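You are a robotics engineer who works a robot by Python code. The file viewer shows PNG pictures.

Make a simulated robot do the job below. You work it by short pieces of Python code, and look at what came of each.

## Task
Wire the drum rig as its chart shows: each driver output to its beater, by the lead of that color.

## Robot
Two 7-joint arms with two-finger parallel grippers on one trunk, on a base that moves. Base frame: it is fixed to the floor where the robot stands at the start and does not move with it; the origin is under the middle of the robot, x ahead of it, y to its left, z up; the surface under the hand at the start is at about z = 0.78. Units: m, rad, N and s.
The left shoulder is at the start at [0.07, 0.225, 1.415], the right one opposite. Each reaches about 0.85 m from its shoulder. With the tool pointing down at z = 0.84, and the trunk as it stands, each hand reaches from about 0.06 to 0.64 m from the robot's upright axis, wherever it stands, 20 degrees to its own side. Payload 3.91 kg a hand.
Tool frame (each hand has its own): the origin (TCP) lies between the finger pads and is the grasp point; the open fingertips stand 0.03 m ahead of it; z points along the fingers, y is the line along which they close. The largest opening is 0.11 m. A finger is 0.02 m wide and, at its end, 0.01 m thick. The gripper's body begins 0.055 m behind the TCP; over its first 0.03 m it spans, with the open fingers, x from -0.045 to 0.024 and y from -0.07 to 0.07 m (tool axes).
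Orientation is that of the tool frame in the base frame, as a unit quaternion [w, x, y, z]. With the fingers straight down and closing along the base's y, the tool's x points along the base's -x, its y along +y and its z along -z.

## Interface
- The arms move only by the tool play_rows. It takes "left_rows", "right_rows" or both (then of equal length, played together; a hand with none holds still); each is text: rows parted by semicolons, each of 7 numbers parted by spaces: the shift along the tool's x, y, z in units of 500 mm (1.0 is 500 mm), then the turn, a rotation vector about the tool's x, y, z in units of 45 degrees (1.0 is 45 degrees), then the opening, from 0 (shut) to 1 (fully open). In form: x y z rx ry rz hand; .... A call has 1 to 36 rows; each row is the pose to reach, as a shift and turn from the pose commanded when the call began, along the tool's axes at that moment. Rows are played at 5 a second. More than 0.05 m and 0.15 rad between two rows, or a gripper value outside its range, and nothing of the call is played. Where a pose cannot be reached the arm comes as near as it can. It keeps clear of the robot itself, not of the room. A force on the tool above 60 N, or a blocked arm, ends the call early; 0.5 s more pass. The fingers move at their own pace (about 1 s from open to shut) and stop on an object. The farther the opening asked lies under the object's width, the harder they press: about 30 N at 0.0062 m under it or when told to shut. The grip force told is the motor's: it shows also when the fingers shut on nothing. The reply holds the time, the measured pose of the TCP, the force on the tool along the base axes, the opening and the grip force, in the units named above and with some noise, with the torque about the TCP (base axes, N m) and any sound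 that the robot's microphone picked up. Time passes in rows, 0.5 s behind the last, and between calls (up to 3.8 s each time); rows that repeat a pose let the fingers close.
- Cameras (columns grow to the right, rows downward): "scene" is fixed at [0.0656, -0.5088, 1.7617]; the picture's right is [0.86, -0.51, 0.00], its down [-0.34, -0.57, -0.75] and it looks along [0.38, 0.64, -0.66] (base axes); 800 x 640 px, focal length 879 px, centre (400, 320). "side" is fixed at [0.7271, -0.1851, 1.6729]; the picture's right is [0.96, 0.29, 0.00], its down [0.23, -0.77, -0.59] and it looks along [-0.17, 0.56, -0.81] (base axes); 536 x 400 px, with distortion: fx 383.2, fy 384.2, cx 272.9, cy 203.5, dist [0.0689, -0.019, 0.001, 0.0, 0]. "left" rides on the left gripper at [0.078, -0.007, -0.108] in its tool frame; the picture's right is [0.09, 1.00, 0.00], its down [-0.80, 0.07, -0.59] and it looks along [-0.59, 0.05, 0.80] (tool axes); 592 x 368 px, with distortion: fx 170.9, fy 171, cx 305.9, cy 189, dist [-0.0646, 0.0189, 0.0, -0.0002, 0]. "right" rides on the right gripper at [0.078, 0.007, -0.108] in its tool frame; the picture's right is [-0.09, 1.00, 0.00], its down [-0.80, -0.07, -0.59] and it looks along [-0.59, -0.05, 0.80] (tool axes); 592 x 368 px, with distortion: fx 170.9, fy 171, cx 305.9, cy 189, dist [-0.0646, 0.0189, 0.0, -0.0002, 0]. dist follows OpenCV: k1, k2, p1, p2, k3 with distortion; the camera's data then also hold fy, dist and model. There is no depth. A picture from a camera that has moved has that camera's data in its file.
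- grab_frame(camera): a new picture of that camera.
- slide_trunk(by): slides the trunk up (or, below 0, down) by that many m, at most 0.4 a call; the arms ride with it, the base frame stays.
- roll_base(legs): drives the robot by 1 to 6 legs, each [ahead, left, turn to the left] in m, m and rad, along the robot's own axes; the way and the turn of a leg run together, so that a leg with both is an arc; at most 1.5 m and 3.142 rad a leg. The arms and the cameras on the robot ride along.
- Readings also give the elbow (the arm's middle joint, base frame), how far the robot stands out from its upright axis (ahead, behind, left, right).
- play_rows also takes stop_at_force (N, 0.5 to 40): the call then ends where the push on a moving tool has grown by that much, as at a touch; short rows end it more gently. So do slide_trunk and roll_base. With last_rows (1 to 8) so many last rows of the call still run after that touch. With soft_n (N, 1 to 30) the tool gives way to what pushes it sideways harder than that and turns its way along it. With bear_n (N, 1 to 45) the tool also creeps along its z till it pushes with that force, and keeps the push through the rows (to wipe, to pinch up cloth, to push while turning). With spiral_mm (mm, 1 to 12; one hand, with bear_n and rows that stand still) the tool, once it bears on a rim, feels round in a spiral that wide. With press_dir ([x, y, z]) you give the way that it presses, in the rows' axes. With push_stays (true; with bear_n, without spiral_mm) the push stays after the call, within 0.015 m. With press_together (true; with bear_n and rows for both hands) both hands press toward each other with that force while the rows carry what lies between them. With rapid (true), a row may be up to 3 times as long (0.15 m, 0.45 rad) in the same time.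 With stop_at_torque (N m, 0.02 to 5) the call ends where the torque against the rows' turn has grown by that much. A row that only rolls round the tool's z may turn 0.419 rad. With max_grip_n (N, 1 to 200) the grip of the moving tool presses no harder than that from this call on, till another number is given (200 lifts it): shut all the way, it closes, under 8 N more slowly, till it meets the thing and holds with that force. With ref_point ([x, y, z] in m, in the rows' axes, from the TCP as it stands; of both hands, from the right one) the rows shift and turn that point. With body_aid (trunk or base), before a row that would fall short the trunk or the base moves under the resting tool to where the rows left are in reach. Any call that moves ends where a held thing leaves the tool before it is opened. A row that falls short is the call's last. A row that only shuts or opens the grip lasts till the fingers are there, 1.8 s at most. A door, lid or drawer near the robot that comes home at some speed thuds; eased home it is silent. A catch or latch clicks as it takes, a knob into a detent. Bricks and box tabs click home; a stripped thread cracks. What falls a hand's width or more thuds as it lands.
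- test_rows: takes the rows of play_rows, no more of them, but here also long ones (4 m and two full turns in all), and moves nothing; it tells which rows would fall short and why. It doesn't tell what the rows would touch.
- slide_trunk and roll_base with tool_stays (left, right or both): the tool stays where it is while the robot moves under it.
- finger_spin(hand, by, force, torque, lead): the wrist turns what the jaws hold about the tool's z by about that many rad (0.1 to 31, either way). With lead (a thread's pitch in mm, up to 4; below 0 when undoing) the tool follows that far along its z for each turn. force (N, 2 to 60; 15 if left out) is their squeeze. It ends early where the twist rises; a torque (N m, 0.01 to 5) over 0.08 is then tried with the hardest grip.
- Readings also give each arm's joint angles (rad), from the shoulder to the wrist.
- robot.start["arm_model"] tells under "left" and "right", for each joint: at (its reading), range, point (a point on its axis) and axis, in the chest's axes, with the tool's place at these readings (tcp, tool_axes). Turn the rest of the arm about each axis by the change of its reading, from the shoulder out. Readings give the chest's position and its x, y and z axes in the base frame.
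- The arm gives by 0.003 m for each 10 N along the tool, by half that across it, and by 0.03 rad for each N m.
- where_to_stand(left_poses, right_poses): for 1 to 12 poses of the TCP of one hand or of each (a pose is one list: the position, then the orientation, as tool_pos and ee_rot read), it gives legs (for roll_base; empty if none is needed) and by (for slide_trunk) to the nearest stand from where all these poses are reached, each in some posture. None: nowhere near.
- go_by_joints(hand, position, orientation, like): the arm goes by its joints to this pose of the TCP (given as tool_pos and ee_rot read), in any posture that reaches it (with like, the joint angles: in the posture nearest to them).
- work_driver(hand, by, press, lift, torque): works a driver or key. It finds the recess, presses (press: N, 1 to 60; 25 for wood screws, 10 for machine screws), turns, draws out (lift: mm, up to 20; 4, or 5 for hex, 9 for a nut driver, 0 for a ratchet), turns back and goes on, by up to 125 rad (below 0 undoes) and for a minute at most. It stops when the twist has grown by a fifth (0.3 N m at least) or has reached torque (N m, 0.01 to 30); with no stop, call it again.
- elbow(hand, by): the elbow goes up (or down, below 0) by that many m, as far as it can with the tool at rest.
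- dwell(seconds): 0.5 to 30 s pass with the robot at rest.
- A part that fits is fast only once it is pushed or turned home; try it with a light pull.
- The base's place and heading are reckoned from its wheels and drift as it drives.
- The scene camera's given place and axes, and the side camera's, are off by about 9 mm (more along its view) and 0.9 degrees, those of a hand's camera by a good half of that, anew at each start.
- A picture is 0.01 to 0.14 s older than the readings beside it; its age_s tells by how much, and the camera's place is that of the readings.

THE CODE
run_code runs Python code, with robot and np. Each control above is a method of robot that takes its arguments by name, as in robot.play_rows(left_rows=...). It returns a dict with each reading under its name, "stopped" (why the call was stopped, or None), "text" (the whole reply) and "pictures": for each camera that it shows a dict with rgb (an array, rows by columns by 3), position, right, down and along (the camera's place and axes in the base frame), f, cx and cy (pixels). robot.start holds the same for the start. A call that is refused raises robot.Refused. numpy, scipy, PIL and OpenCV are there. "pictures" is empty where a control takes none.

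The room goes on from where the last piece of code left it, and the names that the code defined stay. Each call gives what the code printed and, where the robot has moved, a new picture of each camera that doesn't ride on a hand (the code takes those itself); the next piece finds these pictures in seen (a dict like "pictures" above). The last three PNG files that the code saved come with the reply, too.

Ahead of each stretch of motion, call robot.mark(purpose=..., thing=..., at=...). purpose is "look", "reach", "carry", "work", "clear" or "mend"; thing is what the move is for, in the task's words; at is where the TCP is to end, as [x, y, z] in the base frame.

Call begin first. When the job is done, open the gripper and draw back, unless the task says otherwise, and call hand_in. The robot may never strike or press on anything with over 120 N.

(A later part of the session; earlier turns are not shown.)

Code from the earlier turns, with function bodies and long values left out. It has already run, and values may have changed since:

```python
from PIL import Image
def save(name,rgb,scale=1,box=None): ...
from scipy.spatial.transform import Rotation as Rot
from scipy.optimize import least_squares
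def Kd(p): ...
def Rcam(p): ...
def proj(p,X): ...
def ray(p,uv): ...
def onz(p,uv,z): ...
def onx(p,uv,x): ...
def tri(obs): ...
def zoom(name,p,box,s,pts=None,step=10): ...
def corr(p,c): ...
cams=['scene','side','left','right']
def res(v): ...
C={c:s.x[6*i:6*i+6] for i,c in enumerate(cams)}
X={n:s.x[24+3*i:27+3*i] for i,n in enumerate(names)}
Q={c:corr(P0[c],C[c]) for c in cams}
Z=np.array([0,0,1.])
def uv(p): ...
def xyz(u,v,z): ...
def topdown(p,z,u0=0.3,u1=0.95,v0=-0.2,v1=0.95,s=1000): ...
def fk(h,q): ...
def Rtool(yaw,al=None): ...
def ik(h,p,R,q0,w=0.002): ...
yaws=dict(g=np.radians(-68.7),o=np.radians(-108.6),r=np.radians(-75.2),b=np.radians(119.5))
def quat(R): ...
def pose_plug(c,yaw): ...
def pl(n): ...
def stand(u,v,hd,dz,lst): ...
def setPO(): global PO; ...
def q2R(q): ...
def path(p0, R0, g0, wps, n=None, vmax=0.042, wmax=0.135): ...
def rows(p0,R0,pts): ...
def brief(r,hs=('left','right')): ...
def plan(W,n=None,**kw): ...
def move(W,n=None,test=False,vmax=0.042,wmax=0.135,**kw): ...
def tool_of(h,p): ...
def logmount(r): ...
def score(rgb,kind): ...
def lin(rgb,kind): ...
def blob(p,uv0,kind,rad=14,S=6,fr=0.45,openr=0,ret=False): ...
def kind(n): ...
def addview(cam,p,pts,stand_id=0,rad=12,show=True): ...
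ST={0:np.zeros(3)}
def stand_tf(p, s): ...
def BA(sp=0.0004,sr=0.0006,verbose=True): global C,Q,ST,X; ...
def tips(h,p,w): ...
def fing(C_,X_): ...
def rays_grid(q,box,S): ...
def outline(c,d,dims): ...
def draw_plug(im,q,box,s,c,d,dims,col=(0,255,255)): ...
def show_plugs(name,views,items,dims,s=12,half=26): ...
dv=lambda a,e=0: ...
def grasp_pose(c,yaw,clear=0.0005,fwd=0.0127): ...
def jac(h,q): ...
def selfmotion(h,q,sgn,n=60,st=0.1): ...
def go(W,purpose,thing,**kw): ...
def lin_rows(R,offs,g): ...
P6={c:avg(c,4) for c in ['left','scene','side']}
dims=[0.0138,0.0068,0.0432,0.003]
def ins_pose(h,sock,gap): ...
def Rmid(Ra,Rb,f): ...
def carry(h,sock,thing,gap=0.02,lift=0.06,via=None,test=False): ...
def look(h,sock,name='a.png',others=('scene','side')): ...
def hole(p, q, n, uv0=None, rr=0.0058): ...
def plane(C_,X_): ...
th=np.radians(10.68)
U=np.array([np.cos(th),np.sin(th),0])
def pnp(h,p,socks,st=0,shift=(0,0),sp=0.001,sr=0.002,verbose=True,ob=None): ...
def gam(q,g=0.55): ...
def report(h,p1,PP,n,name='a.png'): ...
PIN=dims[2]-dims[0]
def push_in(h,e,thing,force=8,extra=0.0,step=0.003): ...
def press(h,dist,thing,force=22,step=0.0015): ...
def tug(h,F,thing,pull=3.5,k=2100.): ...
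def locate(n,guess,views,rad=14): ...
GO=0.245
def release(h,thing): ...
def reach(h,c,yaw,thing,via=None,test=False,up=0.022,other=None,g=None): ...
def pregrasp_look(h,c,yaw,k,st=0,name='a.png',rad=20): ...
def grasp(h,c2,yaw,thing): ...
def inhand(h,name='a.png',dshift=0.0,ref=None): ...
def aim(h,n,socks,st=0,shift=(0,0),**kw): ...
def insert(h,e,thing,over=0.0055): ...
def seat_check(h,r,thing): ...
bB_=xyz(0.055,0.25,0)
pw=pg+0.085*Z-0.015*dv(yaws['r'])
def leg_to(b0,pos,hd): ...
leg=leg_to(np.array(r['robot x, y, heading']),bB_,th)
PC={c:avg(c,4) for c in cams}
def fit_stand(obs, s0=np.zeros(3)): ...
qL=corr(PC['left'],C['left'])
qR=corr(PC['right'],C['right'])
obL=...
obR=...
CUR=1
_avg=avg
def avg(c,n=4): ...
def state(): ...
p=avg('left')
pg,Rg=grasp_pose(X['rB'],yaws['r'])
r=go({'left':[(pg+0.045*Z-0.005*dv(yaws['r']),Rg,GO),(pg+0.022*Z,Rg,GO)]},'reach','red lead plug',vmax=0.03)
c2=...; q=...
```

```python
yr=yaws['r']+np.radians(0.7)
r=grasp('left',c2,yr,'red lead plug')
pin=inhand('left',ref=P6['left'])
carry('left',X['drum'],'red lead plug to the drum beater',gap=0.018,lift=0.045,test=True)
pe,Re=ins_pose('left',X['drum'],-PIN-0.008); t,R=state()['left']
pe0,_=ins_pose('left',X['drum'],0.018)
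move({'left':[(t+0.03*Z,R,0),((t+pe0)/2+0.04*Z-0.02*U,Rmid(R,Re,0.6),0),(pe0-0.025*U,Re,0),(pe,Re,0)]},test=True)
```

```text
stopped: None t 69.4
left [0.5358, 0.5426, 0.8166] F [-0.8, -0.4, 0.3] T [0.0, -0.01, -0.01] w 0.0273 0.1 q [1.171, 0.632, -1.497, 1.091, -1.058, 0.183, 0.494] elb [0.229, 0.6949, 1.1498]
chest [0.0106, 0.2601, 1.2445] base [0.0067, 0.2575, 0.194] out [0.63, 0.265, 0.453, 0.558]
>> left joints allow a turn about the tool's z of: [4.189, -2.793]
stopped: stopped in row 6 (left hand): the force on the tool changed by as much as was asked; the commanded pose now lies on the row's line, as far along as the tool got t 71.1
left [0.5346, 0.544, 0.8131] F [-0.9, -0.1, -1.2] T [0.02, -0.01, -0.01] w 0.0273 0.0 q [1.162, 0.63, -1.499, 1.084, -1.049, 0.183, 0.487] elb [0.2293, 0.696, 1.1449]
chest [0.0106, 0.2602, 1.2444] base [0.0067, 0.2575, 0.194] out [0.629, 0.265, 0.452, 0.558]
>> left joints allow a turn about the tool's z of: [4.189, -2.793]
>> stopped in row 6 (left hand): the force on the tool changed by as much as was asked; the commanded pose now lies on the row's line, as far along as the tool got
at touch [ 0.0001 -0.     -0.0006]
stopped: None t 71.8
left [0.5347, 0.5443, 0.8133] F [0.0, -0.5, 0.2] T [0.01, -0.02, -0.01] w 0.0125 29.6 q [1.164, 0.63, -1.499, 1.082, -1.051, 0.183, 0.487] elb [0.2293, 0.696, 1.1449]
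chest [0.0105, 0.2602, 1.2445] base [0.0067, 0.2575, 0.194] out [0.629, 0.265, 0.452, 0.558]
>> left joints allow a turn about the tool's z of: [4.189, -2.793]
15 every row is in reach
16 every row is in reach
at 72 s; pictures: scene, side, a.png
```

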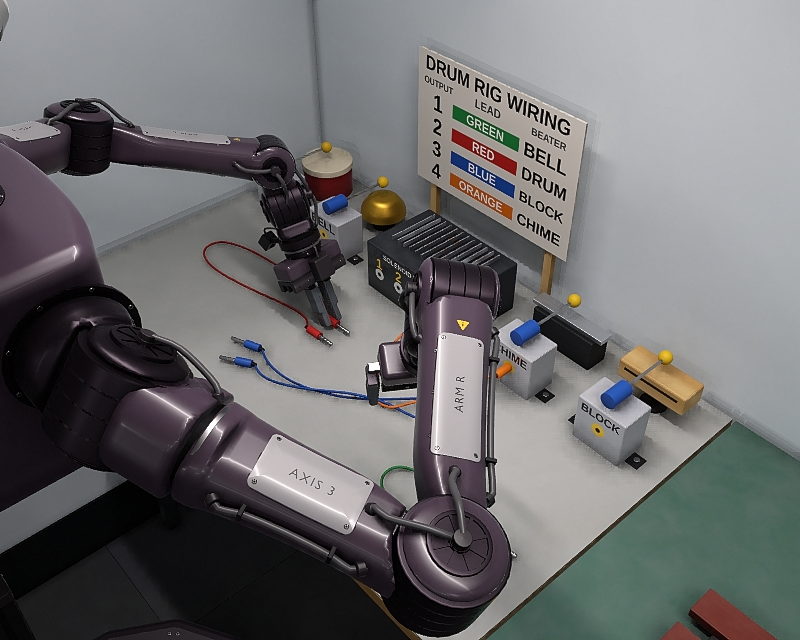

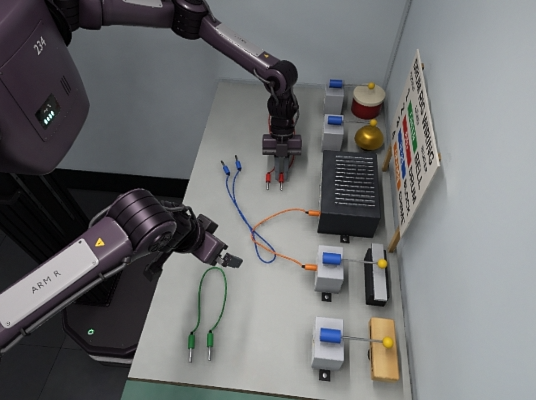

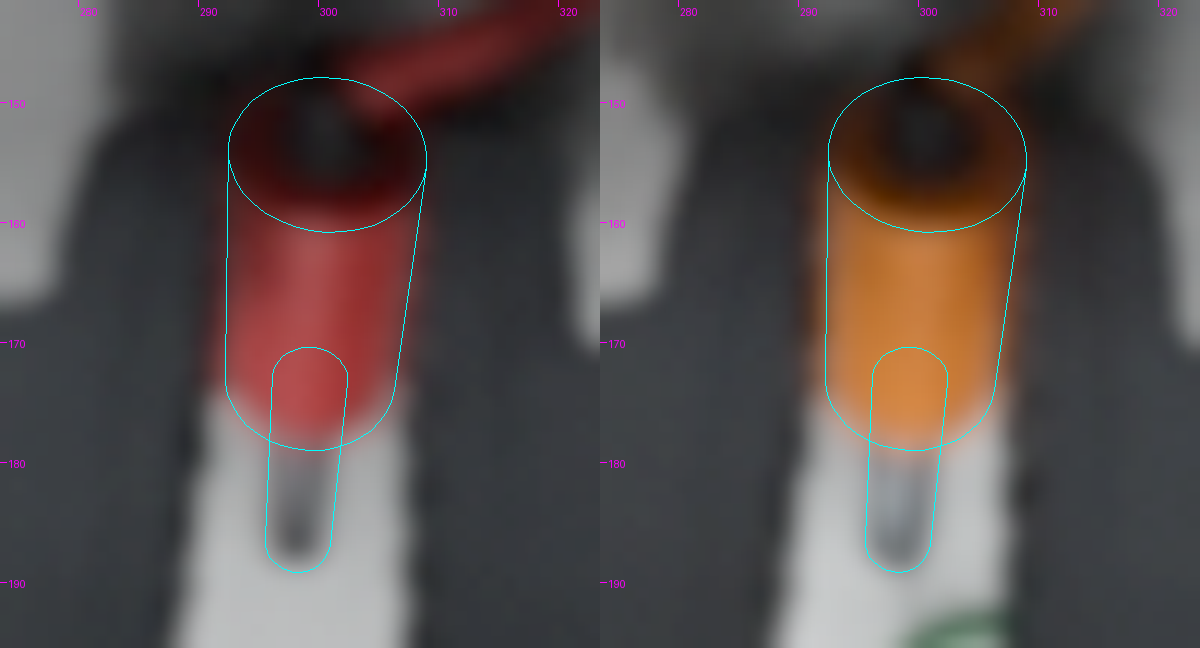

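```python
r=carry('left',X['drum'],'red lead plug to the drum beater',gap=0.018,lift=0.045)
if r: e,PB,ob=aim('left','drum',['o2','o1','bell','drum'],sp=0.0015,sr=0.003)
```

```text
stopped: None t 75.3
left [0.511, 0.8768, 0.8493] F [-0.6, 0.5, -0.4] T [0.0, 0.0, -0.02] w 0.0125 29.9 q [1.021, 1.018, -1.197, 0.962, -0.878, -0.099, 1.382] elb [0.1347, 0.7635, 1.1629]
chest [0.01, 0.2624, 1.2454] base [0.0068, 0.2575, 0.194] out [0.636, 0.265, 0.564, 0.557]
>> left joints allow a turn about the tool's z of: [5.061, -6.109]
pnp [ 0.0001 -0.0001 -0.0011 -0.0005 -0.      0.0005] {'bell': [0.01, 0.02], 'drum': [-0.01, -0.02]}
tip-sock (u,v,z) [-0.0194  0.0004  0.001 ] dir [1.     0.0041 0.0088]
at 75 s; pictures: scene, side, a.png, b.png
```

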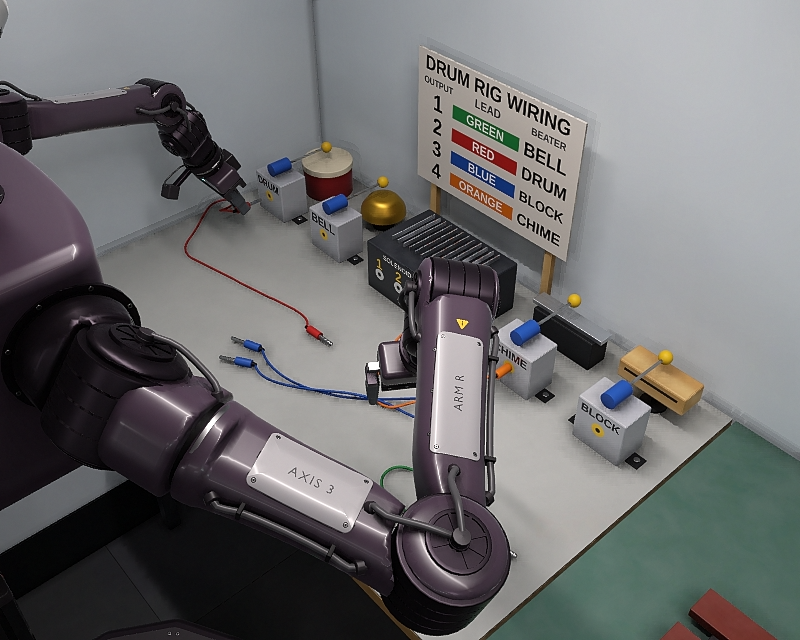

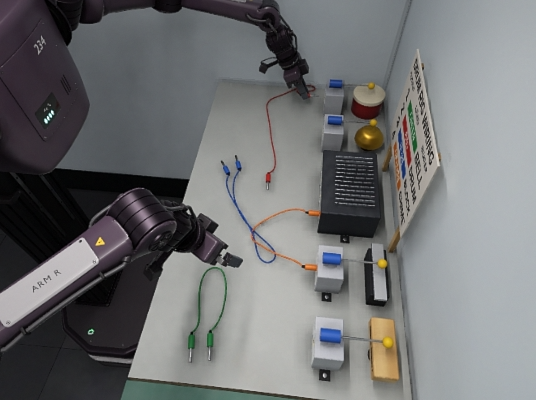

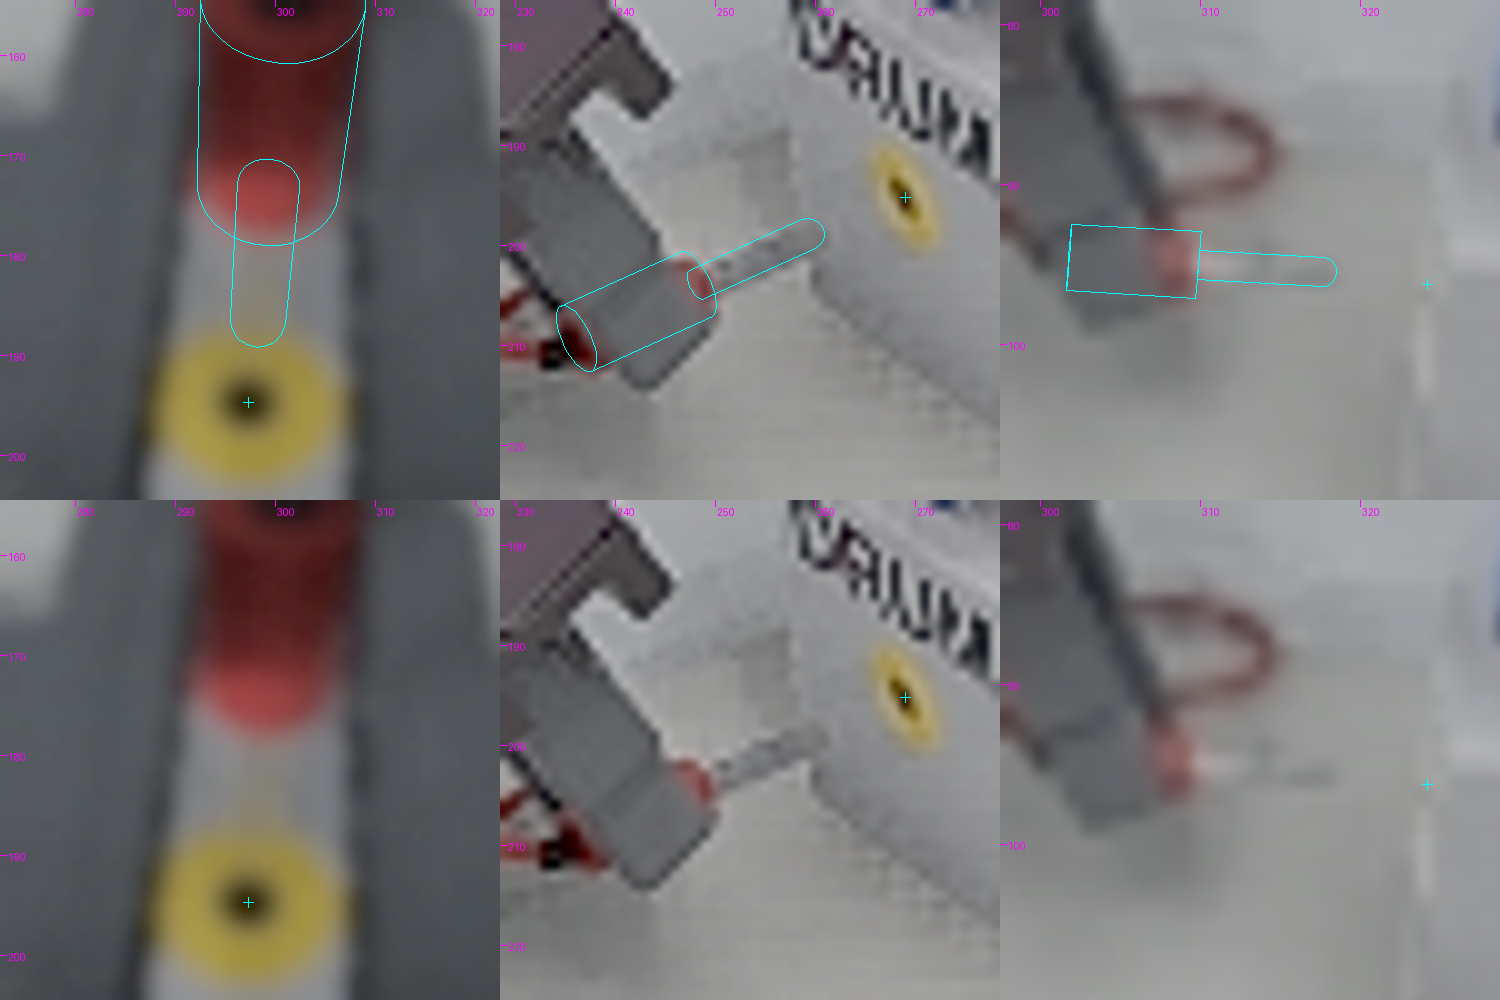

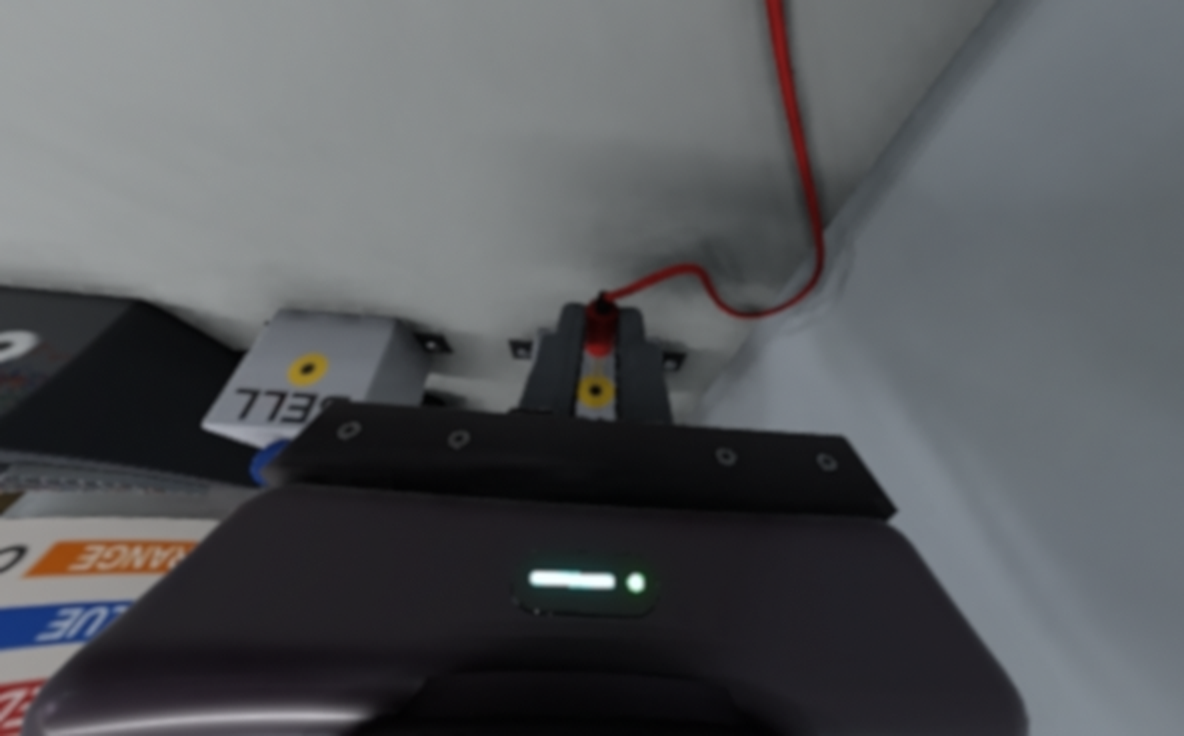

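```python
def seat_check(h,r,thing):
    if r is None or 'snap' not in r['text']: print('NO SNAP'); return None
    return tug(h,uv(r[h+'_wrist_force'])[0],thing,pull=3.5,k=2050.)
r=insert('left',e,'red lead plug into the drum beater',over=0.006)
r2=seat_check('left',r,'light pull on the red lead plug')
e,PB,ob=aim('left','drum',['bell'])
locate('rA',X['rA'],[corr(PB[c],C[c]) for c in('scene','side')]);
```

```text
stopped: None t 77.4
left [0.541, 0.8821, 0.8495] F [-2.4, -0.1, 3.3] T [0.0, -0.09, 0.01] w 0.0125 29.8 q [1.098, 0.878, -1.22, 0.73, -0.894, -0.07, 1.295] elb [0.1736, 0.7426, 1.1579]
chest [0.0092, 0.2605, 1.2464] base [0.0067, 0.2575, 0.194] out [0.666, 0.265, 0.564, 0.557]
>> left joints allow a turn about the tool's z of: [5.061, -5.934]
depth 0.01107599350577006 F [-2.377   0.3465  3.3   ]
stopped: None t 79.8
left [0.5593, 0.8858, 0.8489] F [-12.1, -4.7, 4.2] T [-0.07, -0.01, -0.02] w 0.0124 29.8 q [1.182, 0.724, -1.265, 0.452, -0.916, -0.005, 1.201] elb [0.2165, 0.7159, 1.1624]
chest [0.0087, 0.26, 1.2461] base [0.0067, 0.2575, 0.194] out [0.685, 0.265, 0.564, 0.557]
>> left joints allow a turn about the tool's z of: [5.061, -5.76]
>> heard: snap
depth 0.03044428747777747 F [-12.7614  -2.3762   4.2   ]
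stopped: None t 80.9
left [0.559, 0.8855, 0.8484] F [3.0, 2.7, 1.4] T [0.08, -0.11, 0.11] w 0.0124 29.9 q [1.15, 0.782, -1.239, 0.564, -0.901, -0.042, 1.237] elb [0.1992, 0.7287, 1.1607]
chest [0.0127, 0.2608, 1.2475] base [0.0069, 0.2576, 0.194] out [0.685, 0.265, 0.564, 0.557]
>> left joints allow a turn about the tool's z of: [5.061, -5.934]
back cmd 0.007932399643213559 went [-0.0011 -0.001  -0.0005] F [3.4484 2.0973 1.4   ]
pnp [-0.0001  0.0003 -0.      0.0002  0.0001  0.0002] {'bell': [0.0, 0.0]}
tip-sock (u,v,z) [0.0291 0.0008 0.0012] dir [1.     0.0045 0.0079]
rA shift px [0.37 0.3 ] [0.4998 0.5162 0.789 ]
rA shift px [ 0.39 -0.03] [0.5008 0.5177 0.789 ]
at 81 s; pictures: scene, side, a.png, b.png
```

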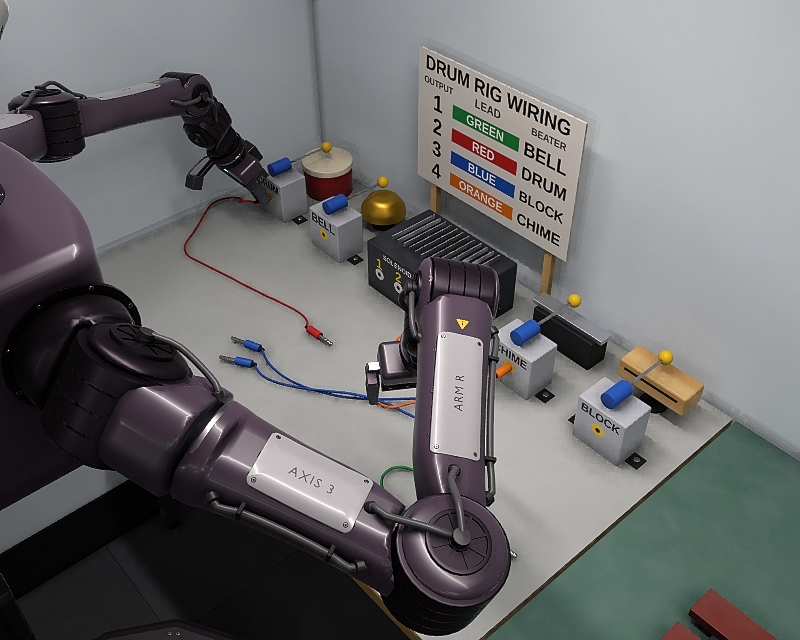

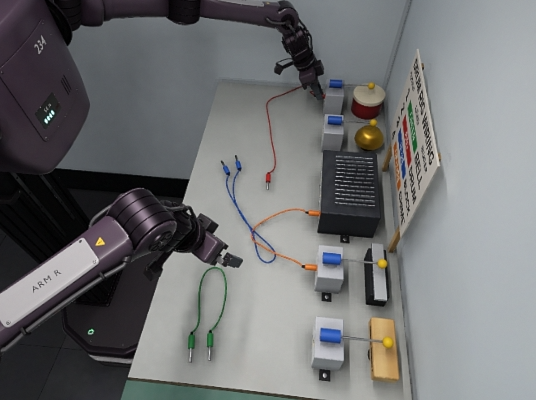

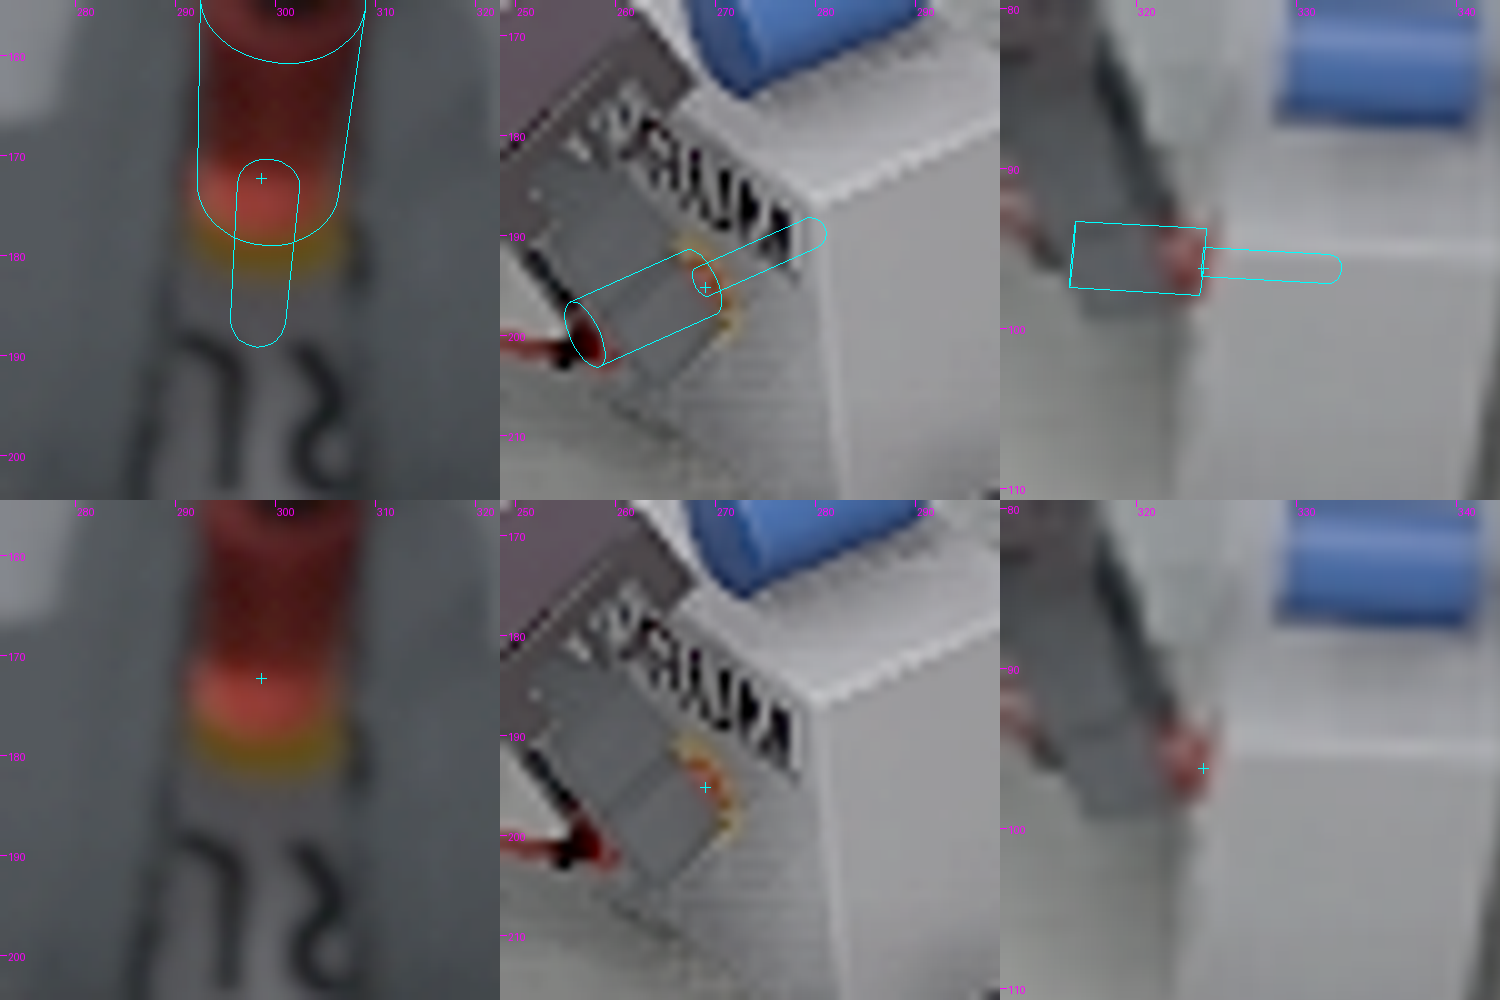

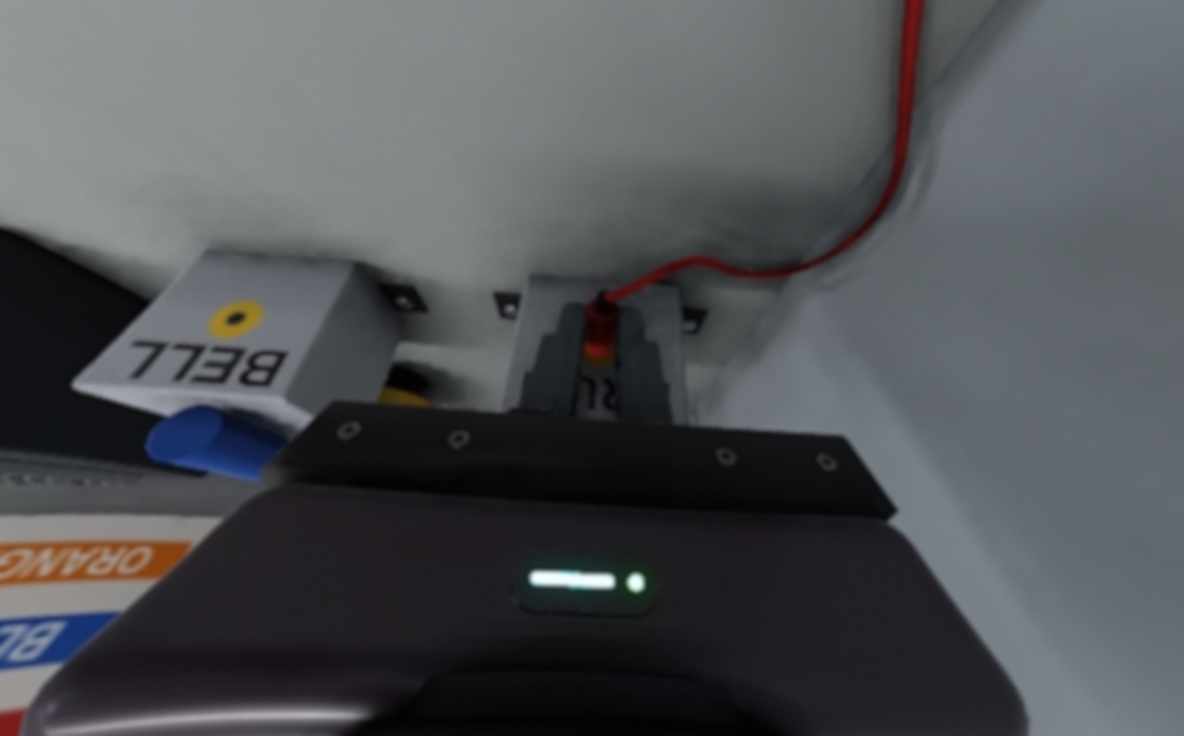

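```python
release('left','red lead plug in the drum beater')
r=reach('left',X['rA'],yr,'second red lead plug')
if r:
    PP,q,c2=pregrasp_look('left',X['rA'],yr,'r')
    show_plugs('a.png',[q,corr(PP['scene'],C['scene'])],[(c2*[1,1,0]+0.7873*Z-0.0008*dv(yr),dv(yr))],dims,s=8,half=40)
```

```text
stopped: None t 82.7
left [0.557, 0.8835, 0.8493] F [0.2, 0.3, 0.3] T [0.01, 0.0, 0.05] w 0.0276 0.0 q [1.145, 0.789, -1.234, 0.583, -0.902, -0.047, 1.243] elb [0.1979, 0.7317, 1.1581]
chest [0.0105, 0.2616, 1.2476] base [0.0067, 0.2575, 0.194] out [0.683, 0.265, 0.562, 0.557]
>> left joints allow a turn about the tool's z of: [5.061, -5.934]
stopped: None t 86.8
left [0.4968, 0.5324, 0.8331] F [1.5, 0.2, -0.8] T [-0.04, 0.03, 0.01] w 0.0276 0.0 q [1.101, 0.764, -1.391, 1.344, -1.101, 0.075, 0.574] elb [0.1989, 0.721, 1.1447]
chest [0.0101, 0.2596, 1.2467] base [0.0067, 0.2575, 0.194] out [0.59, 0.265, 0.49, 0.558]
>> left joints allow a turn about the tool's z of: [4.014, -2.618]
plug seen [0.4994 0.5166 0.789 ] shift [-0.0003 -0.0006  0.    ] px [-0.5115  0.3041]
at 87 s; pictures: scene, side, a.png
```

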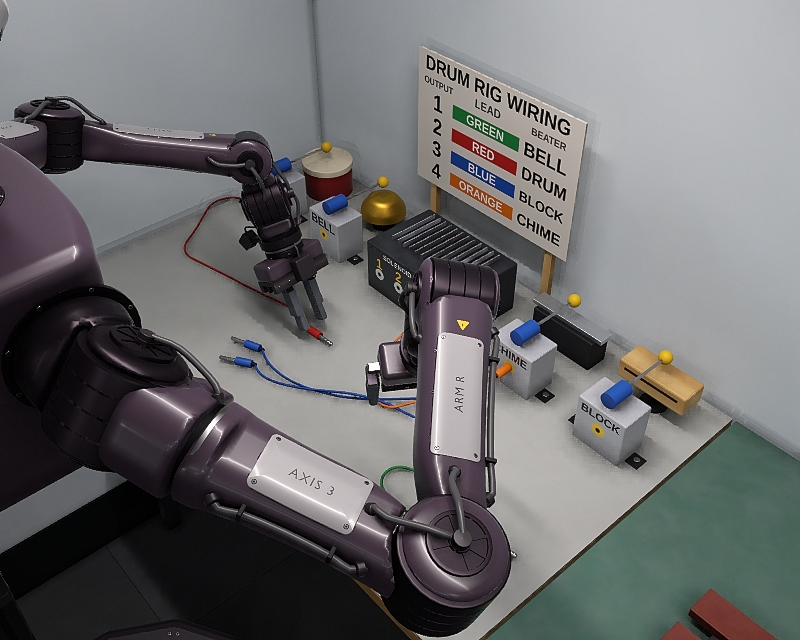

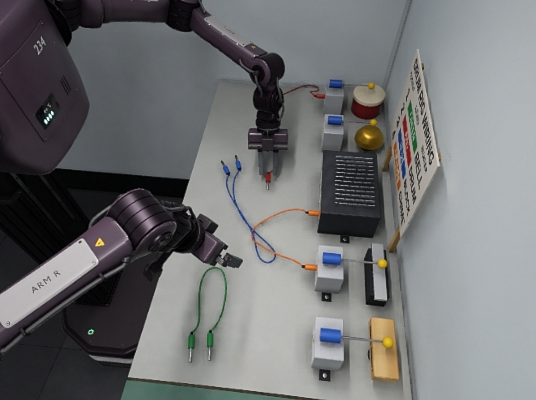

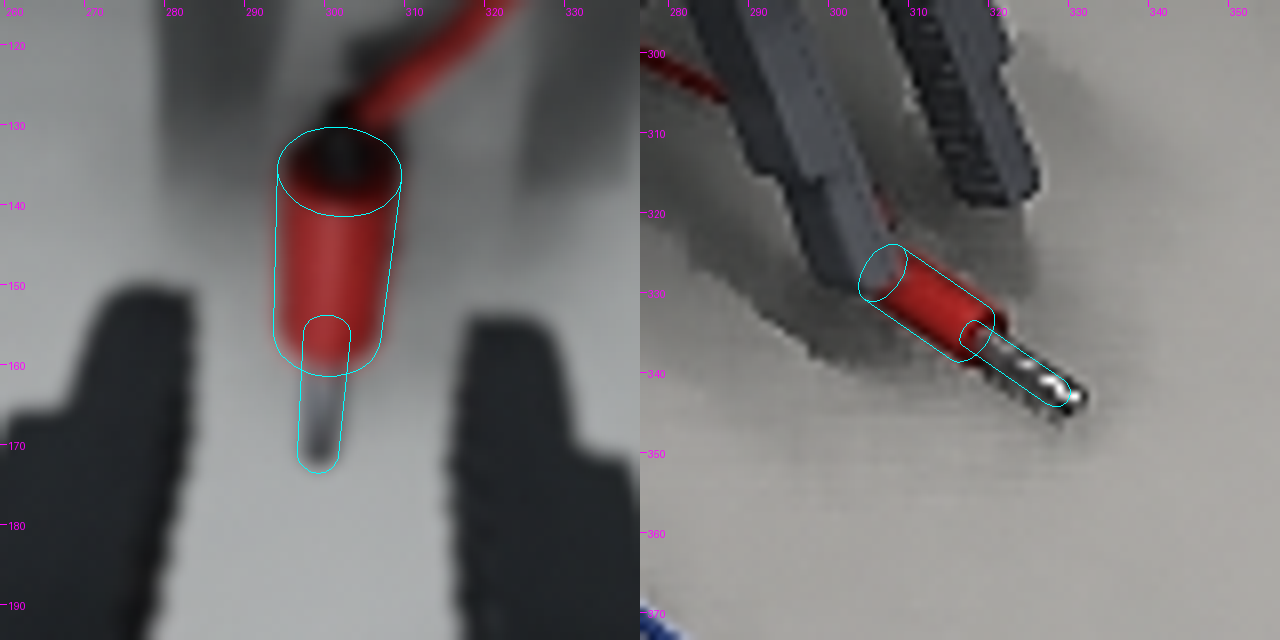

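```python
r=grasp('left',c2-0.0005*dv(yr),yr,'second red lead plug')
if r and 0.011<r['left_grip_width']<0.0145:
    pin=inhand('left',name='c.png',ref=P6['left'])
    r=carry('left',X['o2'],'red lead plug to driver output 2',gap=0.018,lift=0.03)
    if r: e,PB,ob=aim('left','o2',['o3','o2','o1','bell'])
```

```text
stopped: None t 87.7
left [0.4952, 0.5352, 0.8182] F [0.4, 0.9, -0.7] T [-0.03, -0.02, 0.02] w 0.0276 0.1 q [1.077, 0.757, -1.398, 1.316, -1.068, 0.079, 0.545] elb [0.1949, 0.7225, 1.1399]
chest [0.01, 0.2596, 1.2467] base [0.0067, 0.2575, 0.194] out [0.589, 0.265, 0.488, 0.558]
>> left joints allow a turn about the tool's z of: [4.014, -2.618]
stopped: stopped in row 7 (left hand): the force on the tool changed by as much as was asked; the commanded pose now lies on the row's line, as far along as the tool got t 89.7
left [0.4949, 0.5356, 0.8111] F [-0.1, 0.1, 0.4] T [0.02, 0.0, 0.0] w 0.0276 0.1 q [1.068, 0.749, -1.401, 1.3, -1.058, 0.079, 0.532] elb [0.1999, 0.7216, 1.1363]
chest [0.0102, 0.2595, 1.2467] base [0.0067, 0.2575, 0.194] out [0.589, 0.265, 0.486, 0.558]
>> left joints allow a turn about the tool's z of: [4.014, -2.793]
>> stopped in row 7 (left hand): the force on the tool changed by as much as was asked; the commanded pose now lies on the row's line, as far along as the tool got
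at touch [ 0.0002  0.0004 -0.0006]
stopped: None t 90.5
left [0.4957, 0.534, 0.8103] F [0.1, -0.4, -0.3] T [0.02, -0.01, 0.03] w 0.0122 30.4 q [1.068, 0.749, -1.403, 1.306, -1.056, 0.068, 0.538] elb [0.1999, 0.7216, 1.1363]
chest [0.0101, 0.2596, 1.2467] base [0.0067, 0.2575, 0.194] out [0.589, 0.265, 0.486, 0.558]
>> left joints allow a turn about the tool's z of: [4.014, -2.793]
stopped: None t 94.6
left [0.5852, 0.4977, 0.8497] F [0.8, 0.6, -0.8] T [0.0, 0.03, 0.02] w 0.0122 29.8 q [1.004, 0.485, -1.185, 1.311, -1.073, -0.744, 2.016] elb [0.2389, 0.6615, 1.1042]
chest [0.0112, 0.2603, 1.2456] base [0.0067, 0.2575, 0.194] out [0.636, 0.265, 0.427, 0.559]
>> left joints allow a turn about the tool's z of: [5.76, -3.316]
pnp [-0.0007 -0.0001 -0.0013  0.0001  0.001   0.0008] {'o3': [0.05, -0.0], 'o2': [-0.04, 0.07], 'o1': [-0.0, 0.0], 'bell': [-0.01, -0.05]}
tip-sock (u,v,z) [-0.019   0.0002  0.0005] dir [ 1.     -0.0019 -0.0043]
at 95 s; pictures: scene, side, c.png, a.png, b.png
```

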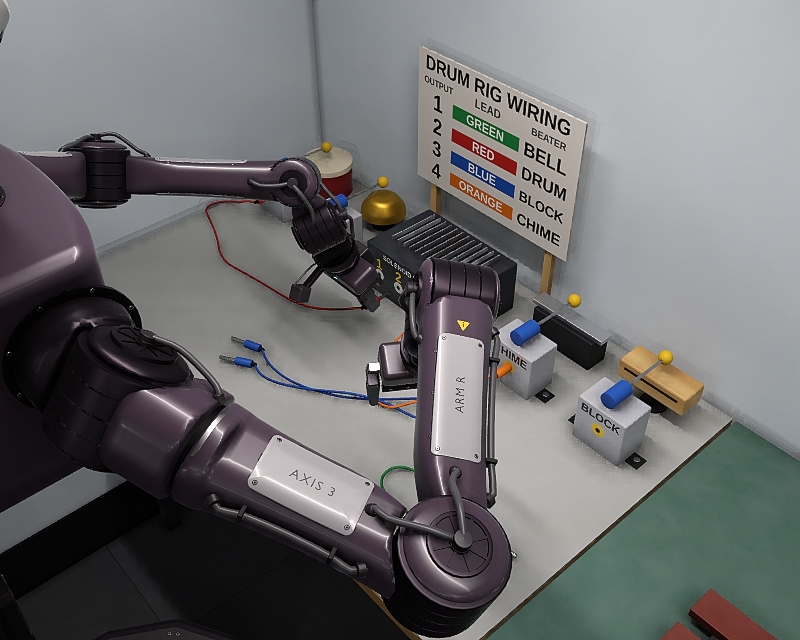

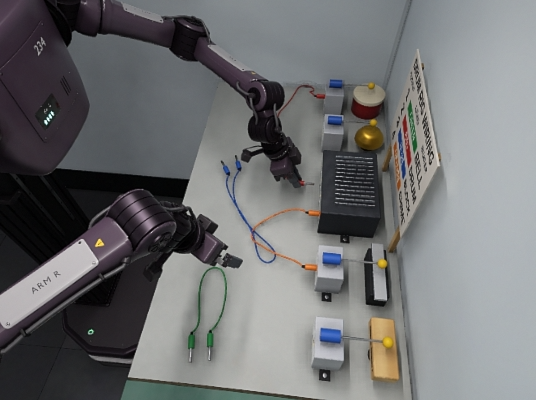

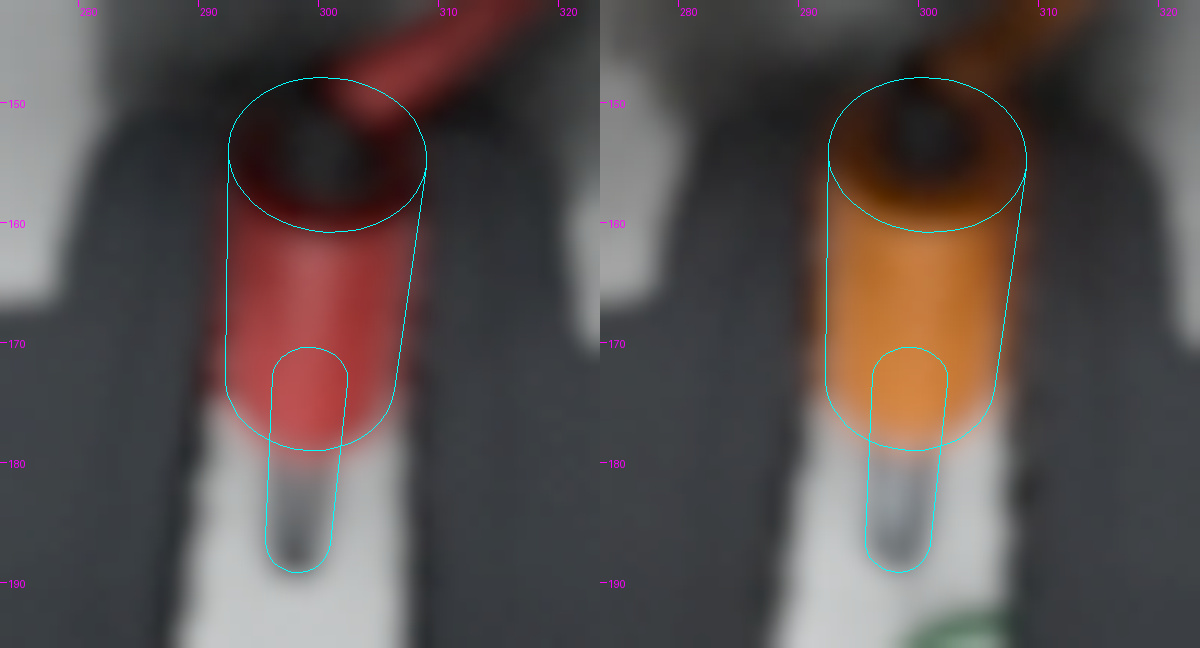

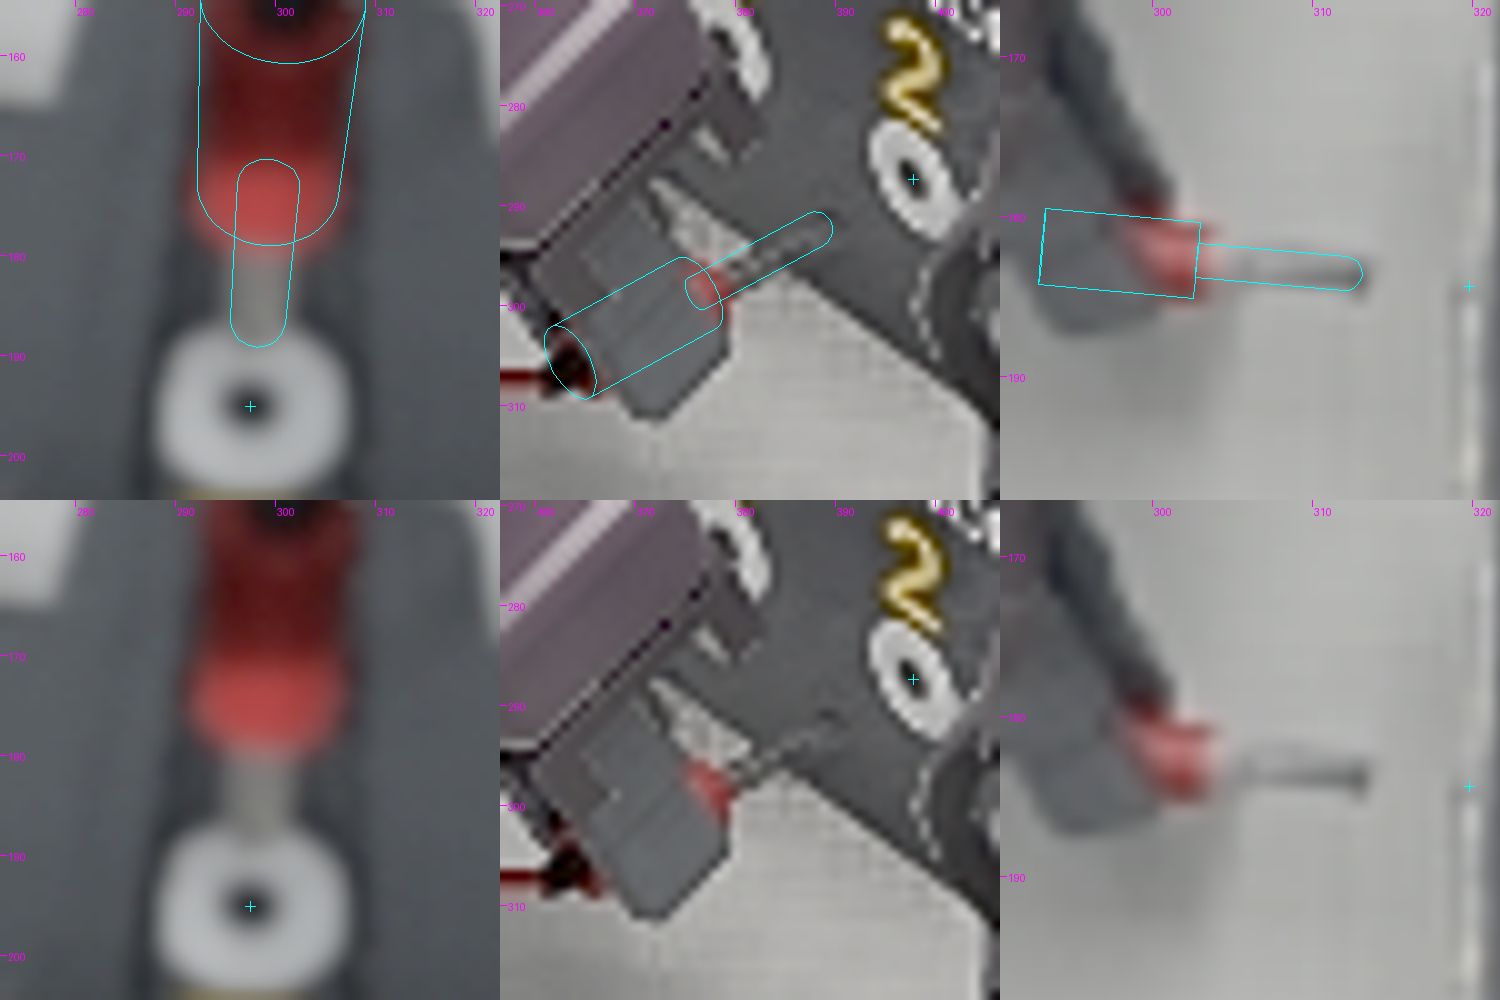

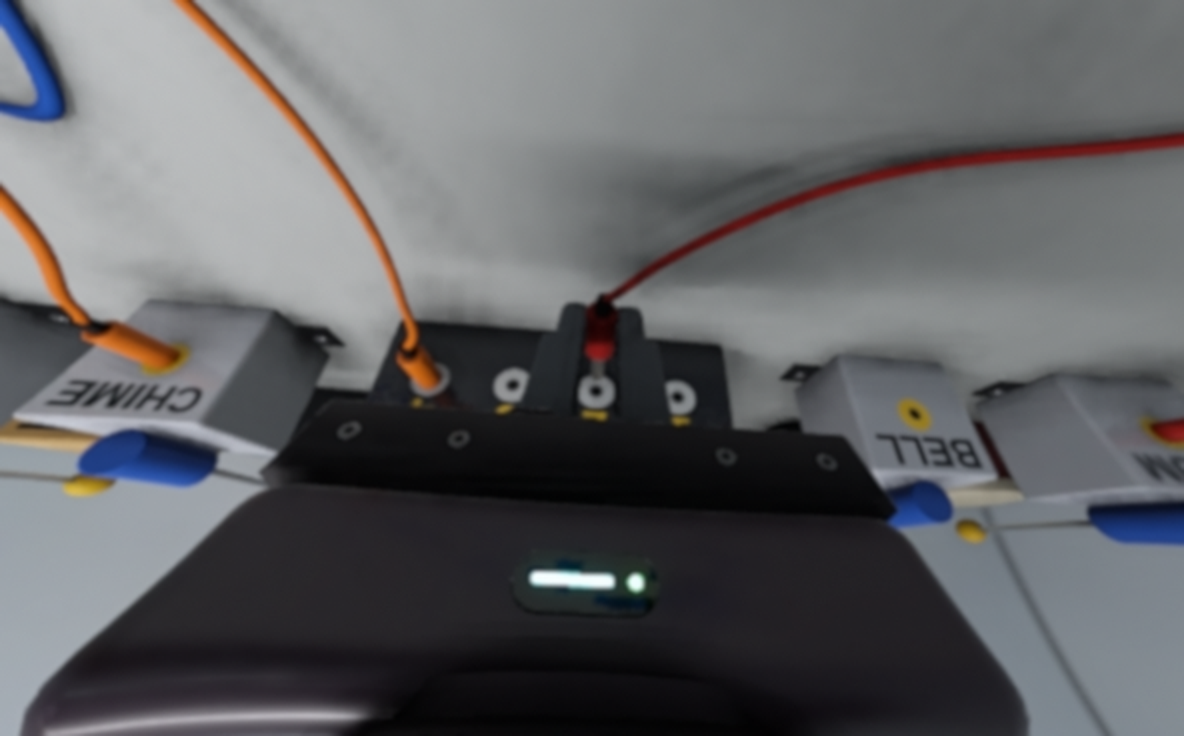

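```python
r=insert('left',e,'red lead plug into driver output 2',over=0.005)
r2=seat_check('left',r,'light pull on the red lead plug')
e,PB,ob=aim('left','o2',['o3','o1','bell'])
qs=[corr(PB[c],C[c]) for c in('scene','side')]
for n in('bA','bB'):
    obs=locate(n,X[n]+(np.array([0.004,-0.008,0]) if n=='bA' else 0),qs); print(tri(obs))
zt=0.79
im=np.vstack([np.array(topdown(q,0.788,0.38,0.62,0.1,0.56,2500)) for q in qs]); Image.fromarray(im).save('c.png')
```

```text
stopped: None t 97.0
left [0.6127, 0.5032, 0.849] F [-3.6, 0.3, 0.9] T [0.04, 0.06, 0.05] w 0.0122 30.0 q [1.044, 0.415, -1.187, 1.152, -1.037, -0.702, 1.929] elb [0.254, 0.6468, 1.1115]
chest [0.01, 0.2597, 1.2459] base [0.0067, 0.2575, 0.194] out [0.665, 0.265, 0.408, 0.558]
>> left joints allow a turn about the tool's z of: [5.76, -3.316]
depth 0.011719235303845884 F [-3.482  0.962  0.9  ]
stopped: None t 99.3
left [0.6321, 0.5059, 0.8497] F [-16.6, -0.2, 5.2] T [-0.04, 0.34, 0.11] w 0.0122 30.1 q [1.091, 0.361, -1.216, 1.023, -1.018, -0.644, 1.883] elb [0.2686, 0.6284, 1.1183]
chest [0.0073, 0.2596, 1.2461] base [0.0067, 0.2575, 0.194] out [0.683, 0.265, 0.391, 0.558]
>> left joints allow a turn about the tool's z of: [5.76, -3.316]
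>> heard: snap
depth 0.029253890954303387 F [-16.3495   2.8798   5.2   ]
stopped: None t 100.4
left [0.6317, 0.5058, 0.8495] F [2.6, 1.5, -0.7] T [0.05, -0.02, 0.0] w 0.0122 29.6 q [1.079, 0.387, -1.215, 1.079, -1.007, -0.663, 1.901] elb [0.262, 0.6387, 1.1186]
chest [0.0113, 0.261, 1.2456] base [0.007, 0.2576, 0.194] out [0.682, 0.265, 0.399, 0.559]
>> left joints allow a turn about the tool's z of: [5.76, -3.316]
back cmd 0.009682688777699176 went [-0.0009 -0.0007 -0.0014] F [ 2.8329  0.9922 -0.7   ]
pnp [-0.0003 -0.0006  0.0003 -0.0007  0.0005 -0.0004] {'o3': [-0.02, -0.01], 'o1': [0.01, 0.02], 'bell': [-0.0, 0.0]}
tip-sock (u,v,z) [0.0272 0.     0.0003] dir [ 1.     -0.0005 -0.0026]
bA shift px [1.75 0.9 ] [0.3693 0.5077 0.789 ]
bA shift px [0.27 0.5 ] [0.3692 0.5095 0.789 ]
[0.3694 0.509  0.7886]
bB shift px [0.3  0.66] [0.3971 0.537  0.789 ]
bB shift px [0.07 0.03] [0.3976 0.5387 0.789 ]
[0.3975 0.5389 0.7879]
at 100 s; pictures: scene, side, a.png, b.png, c.png
```

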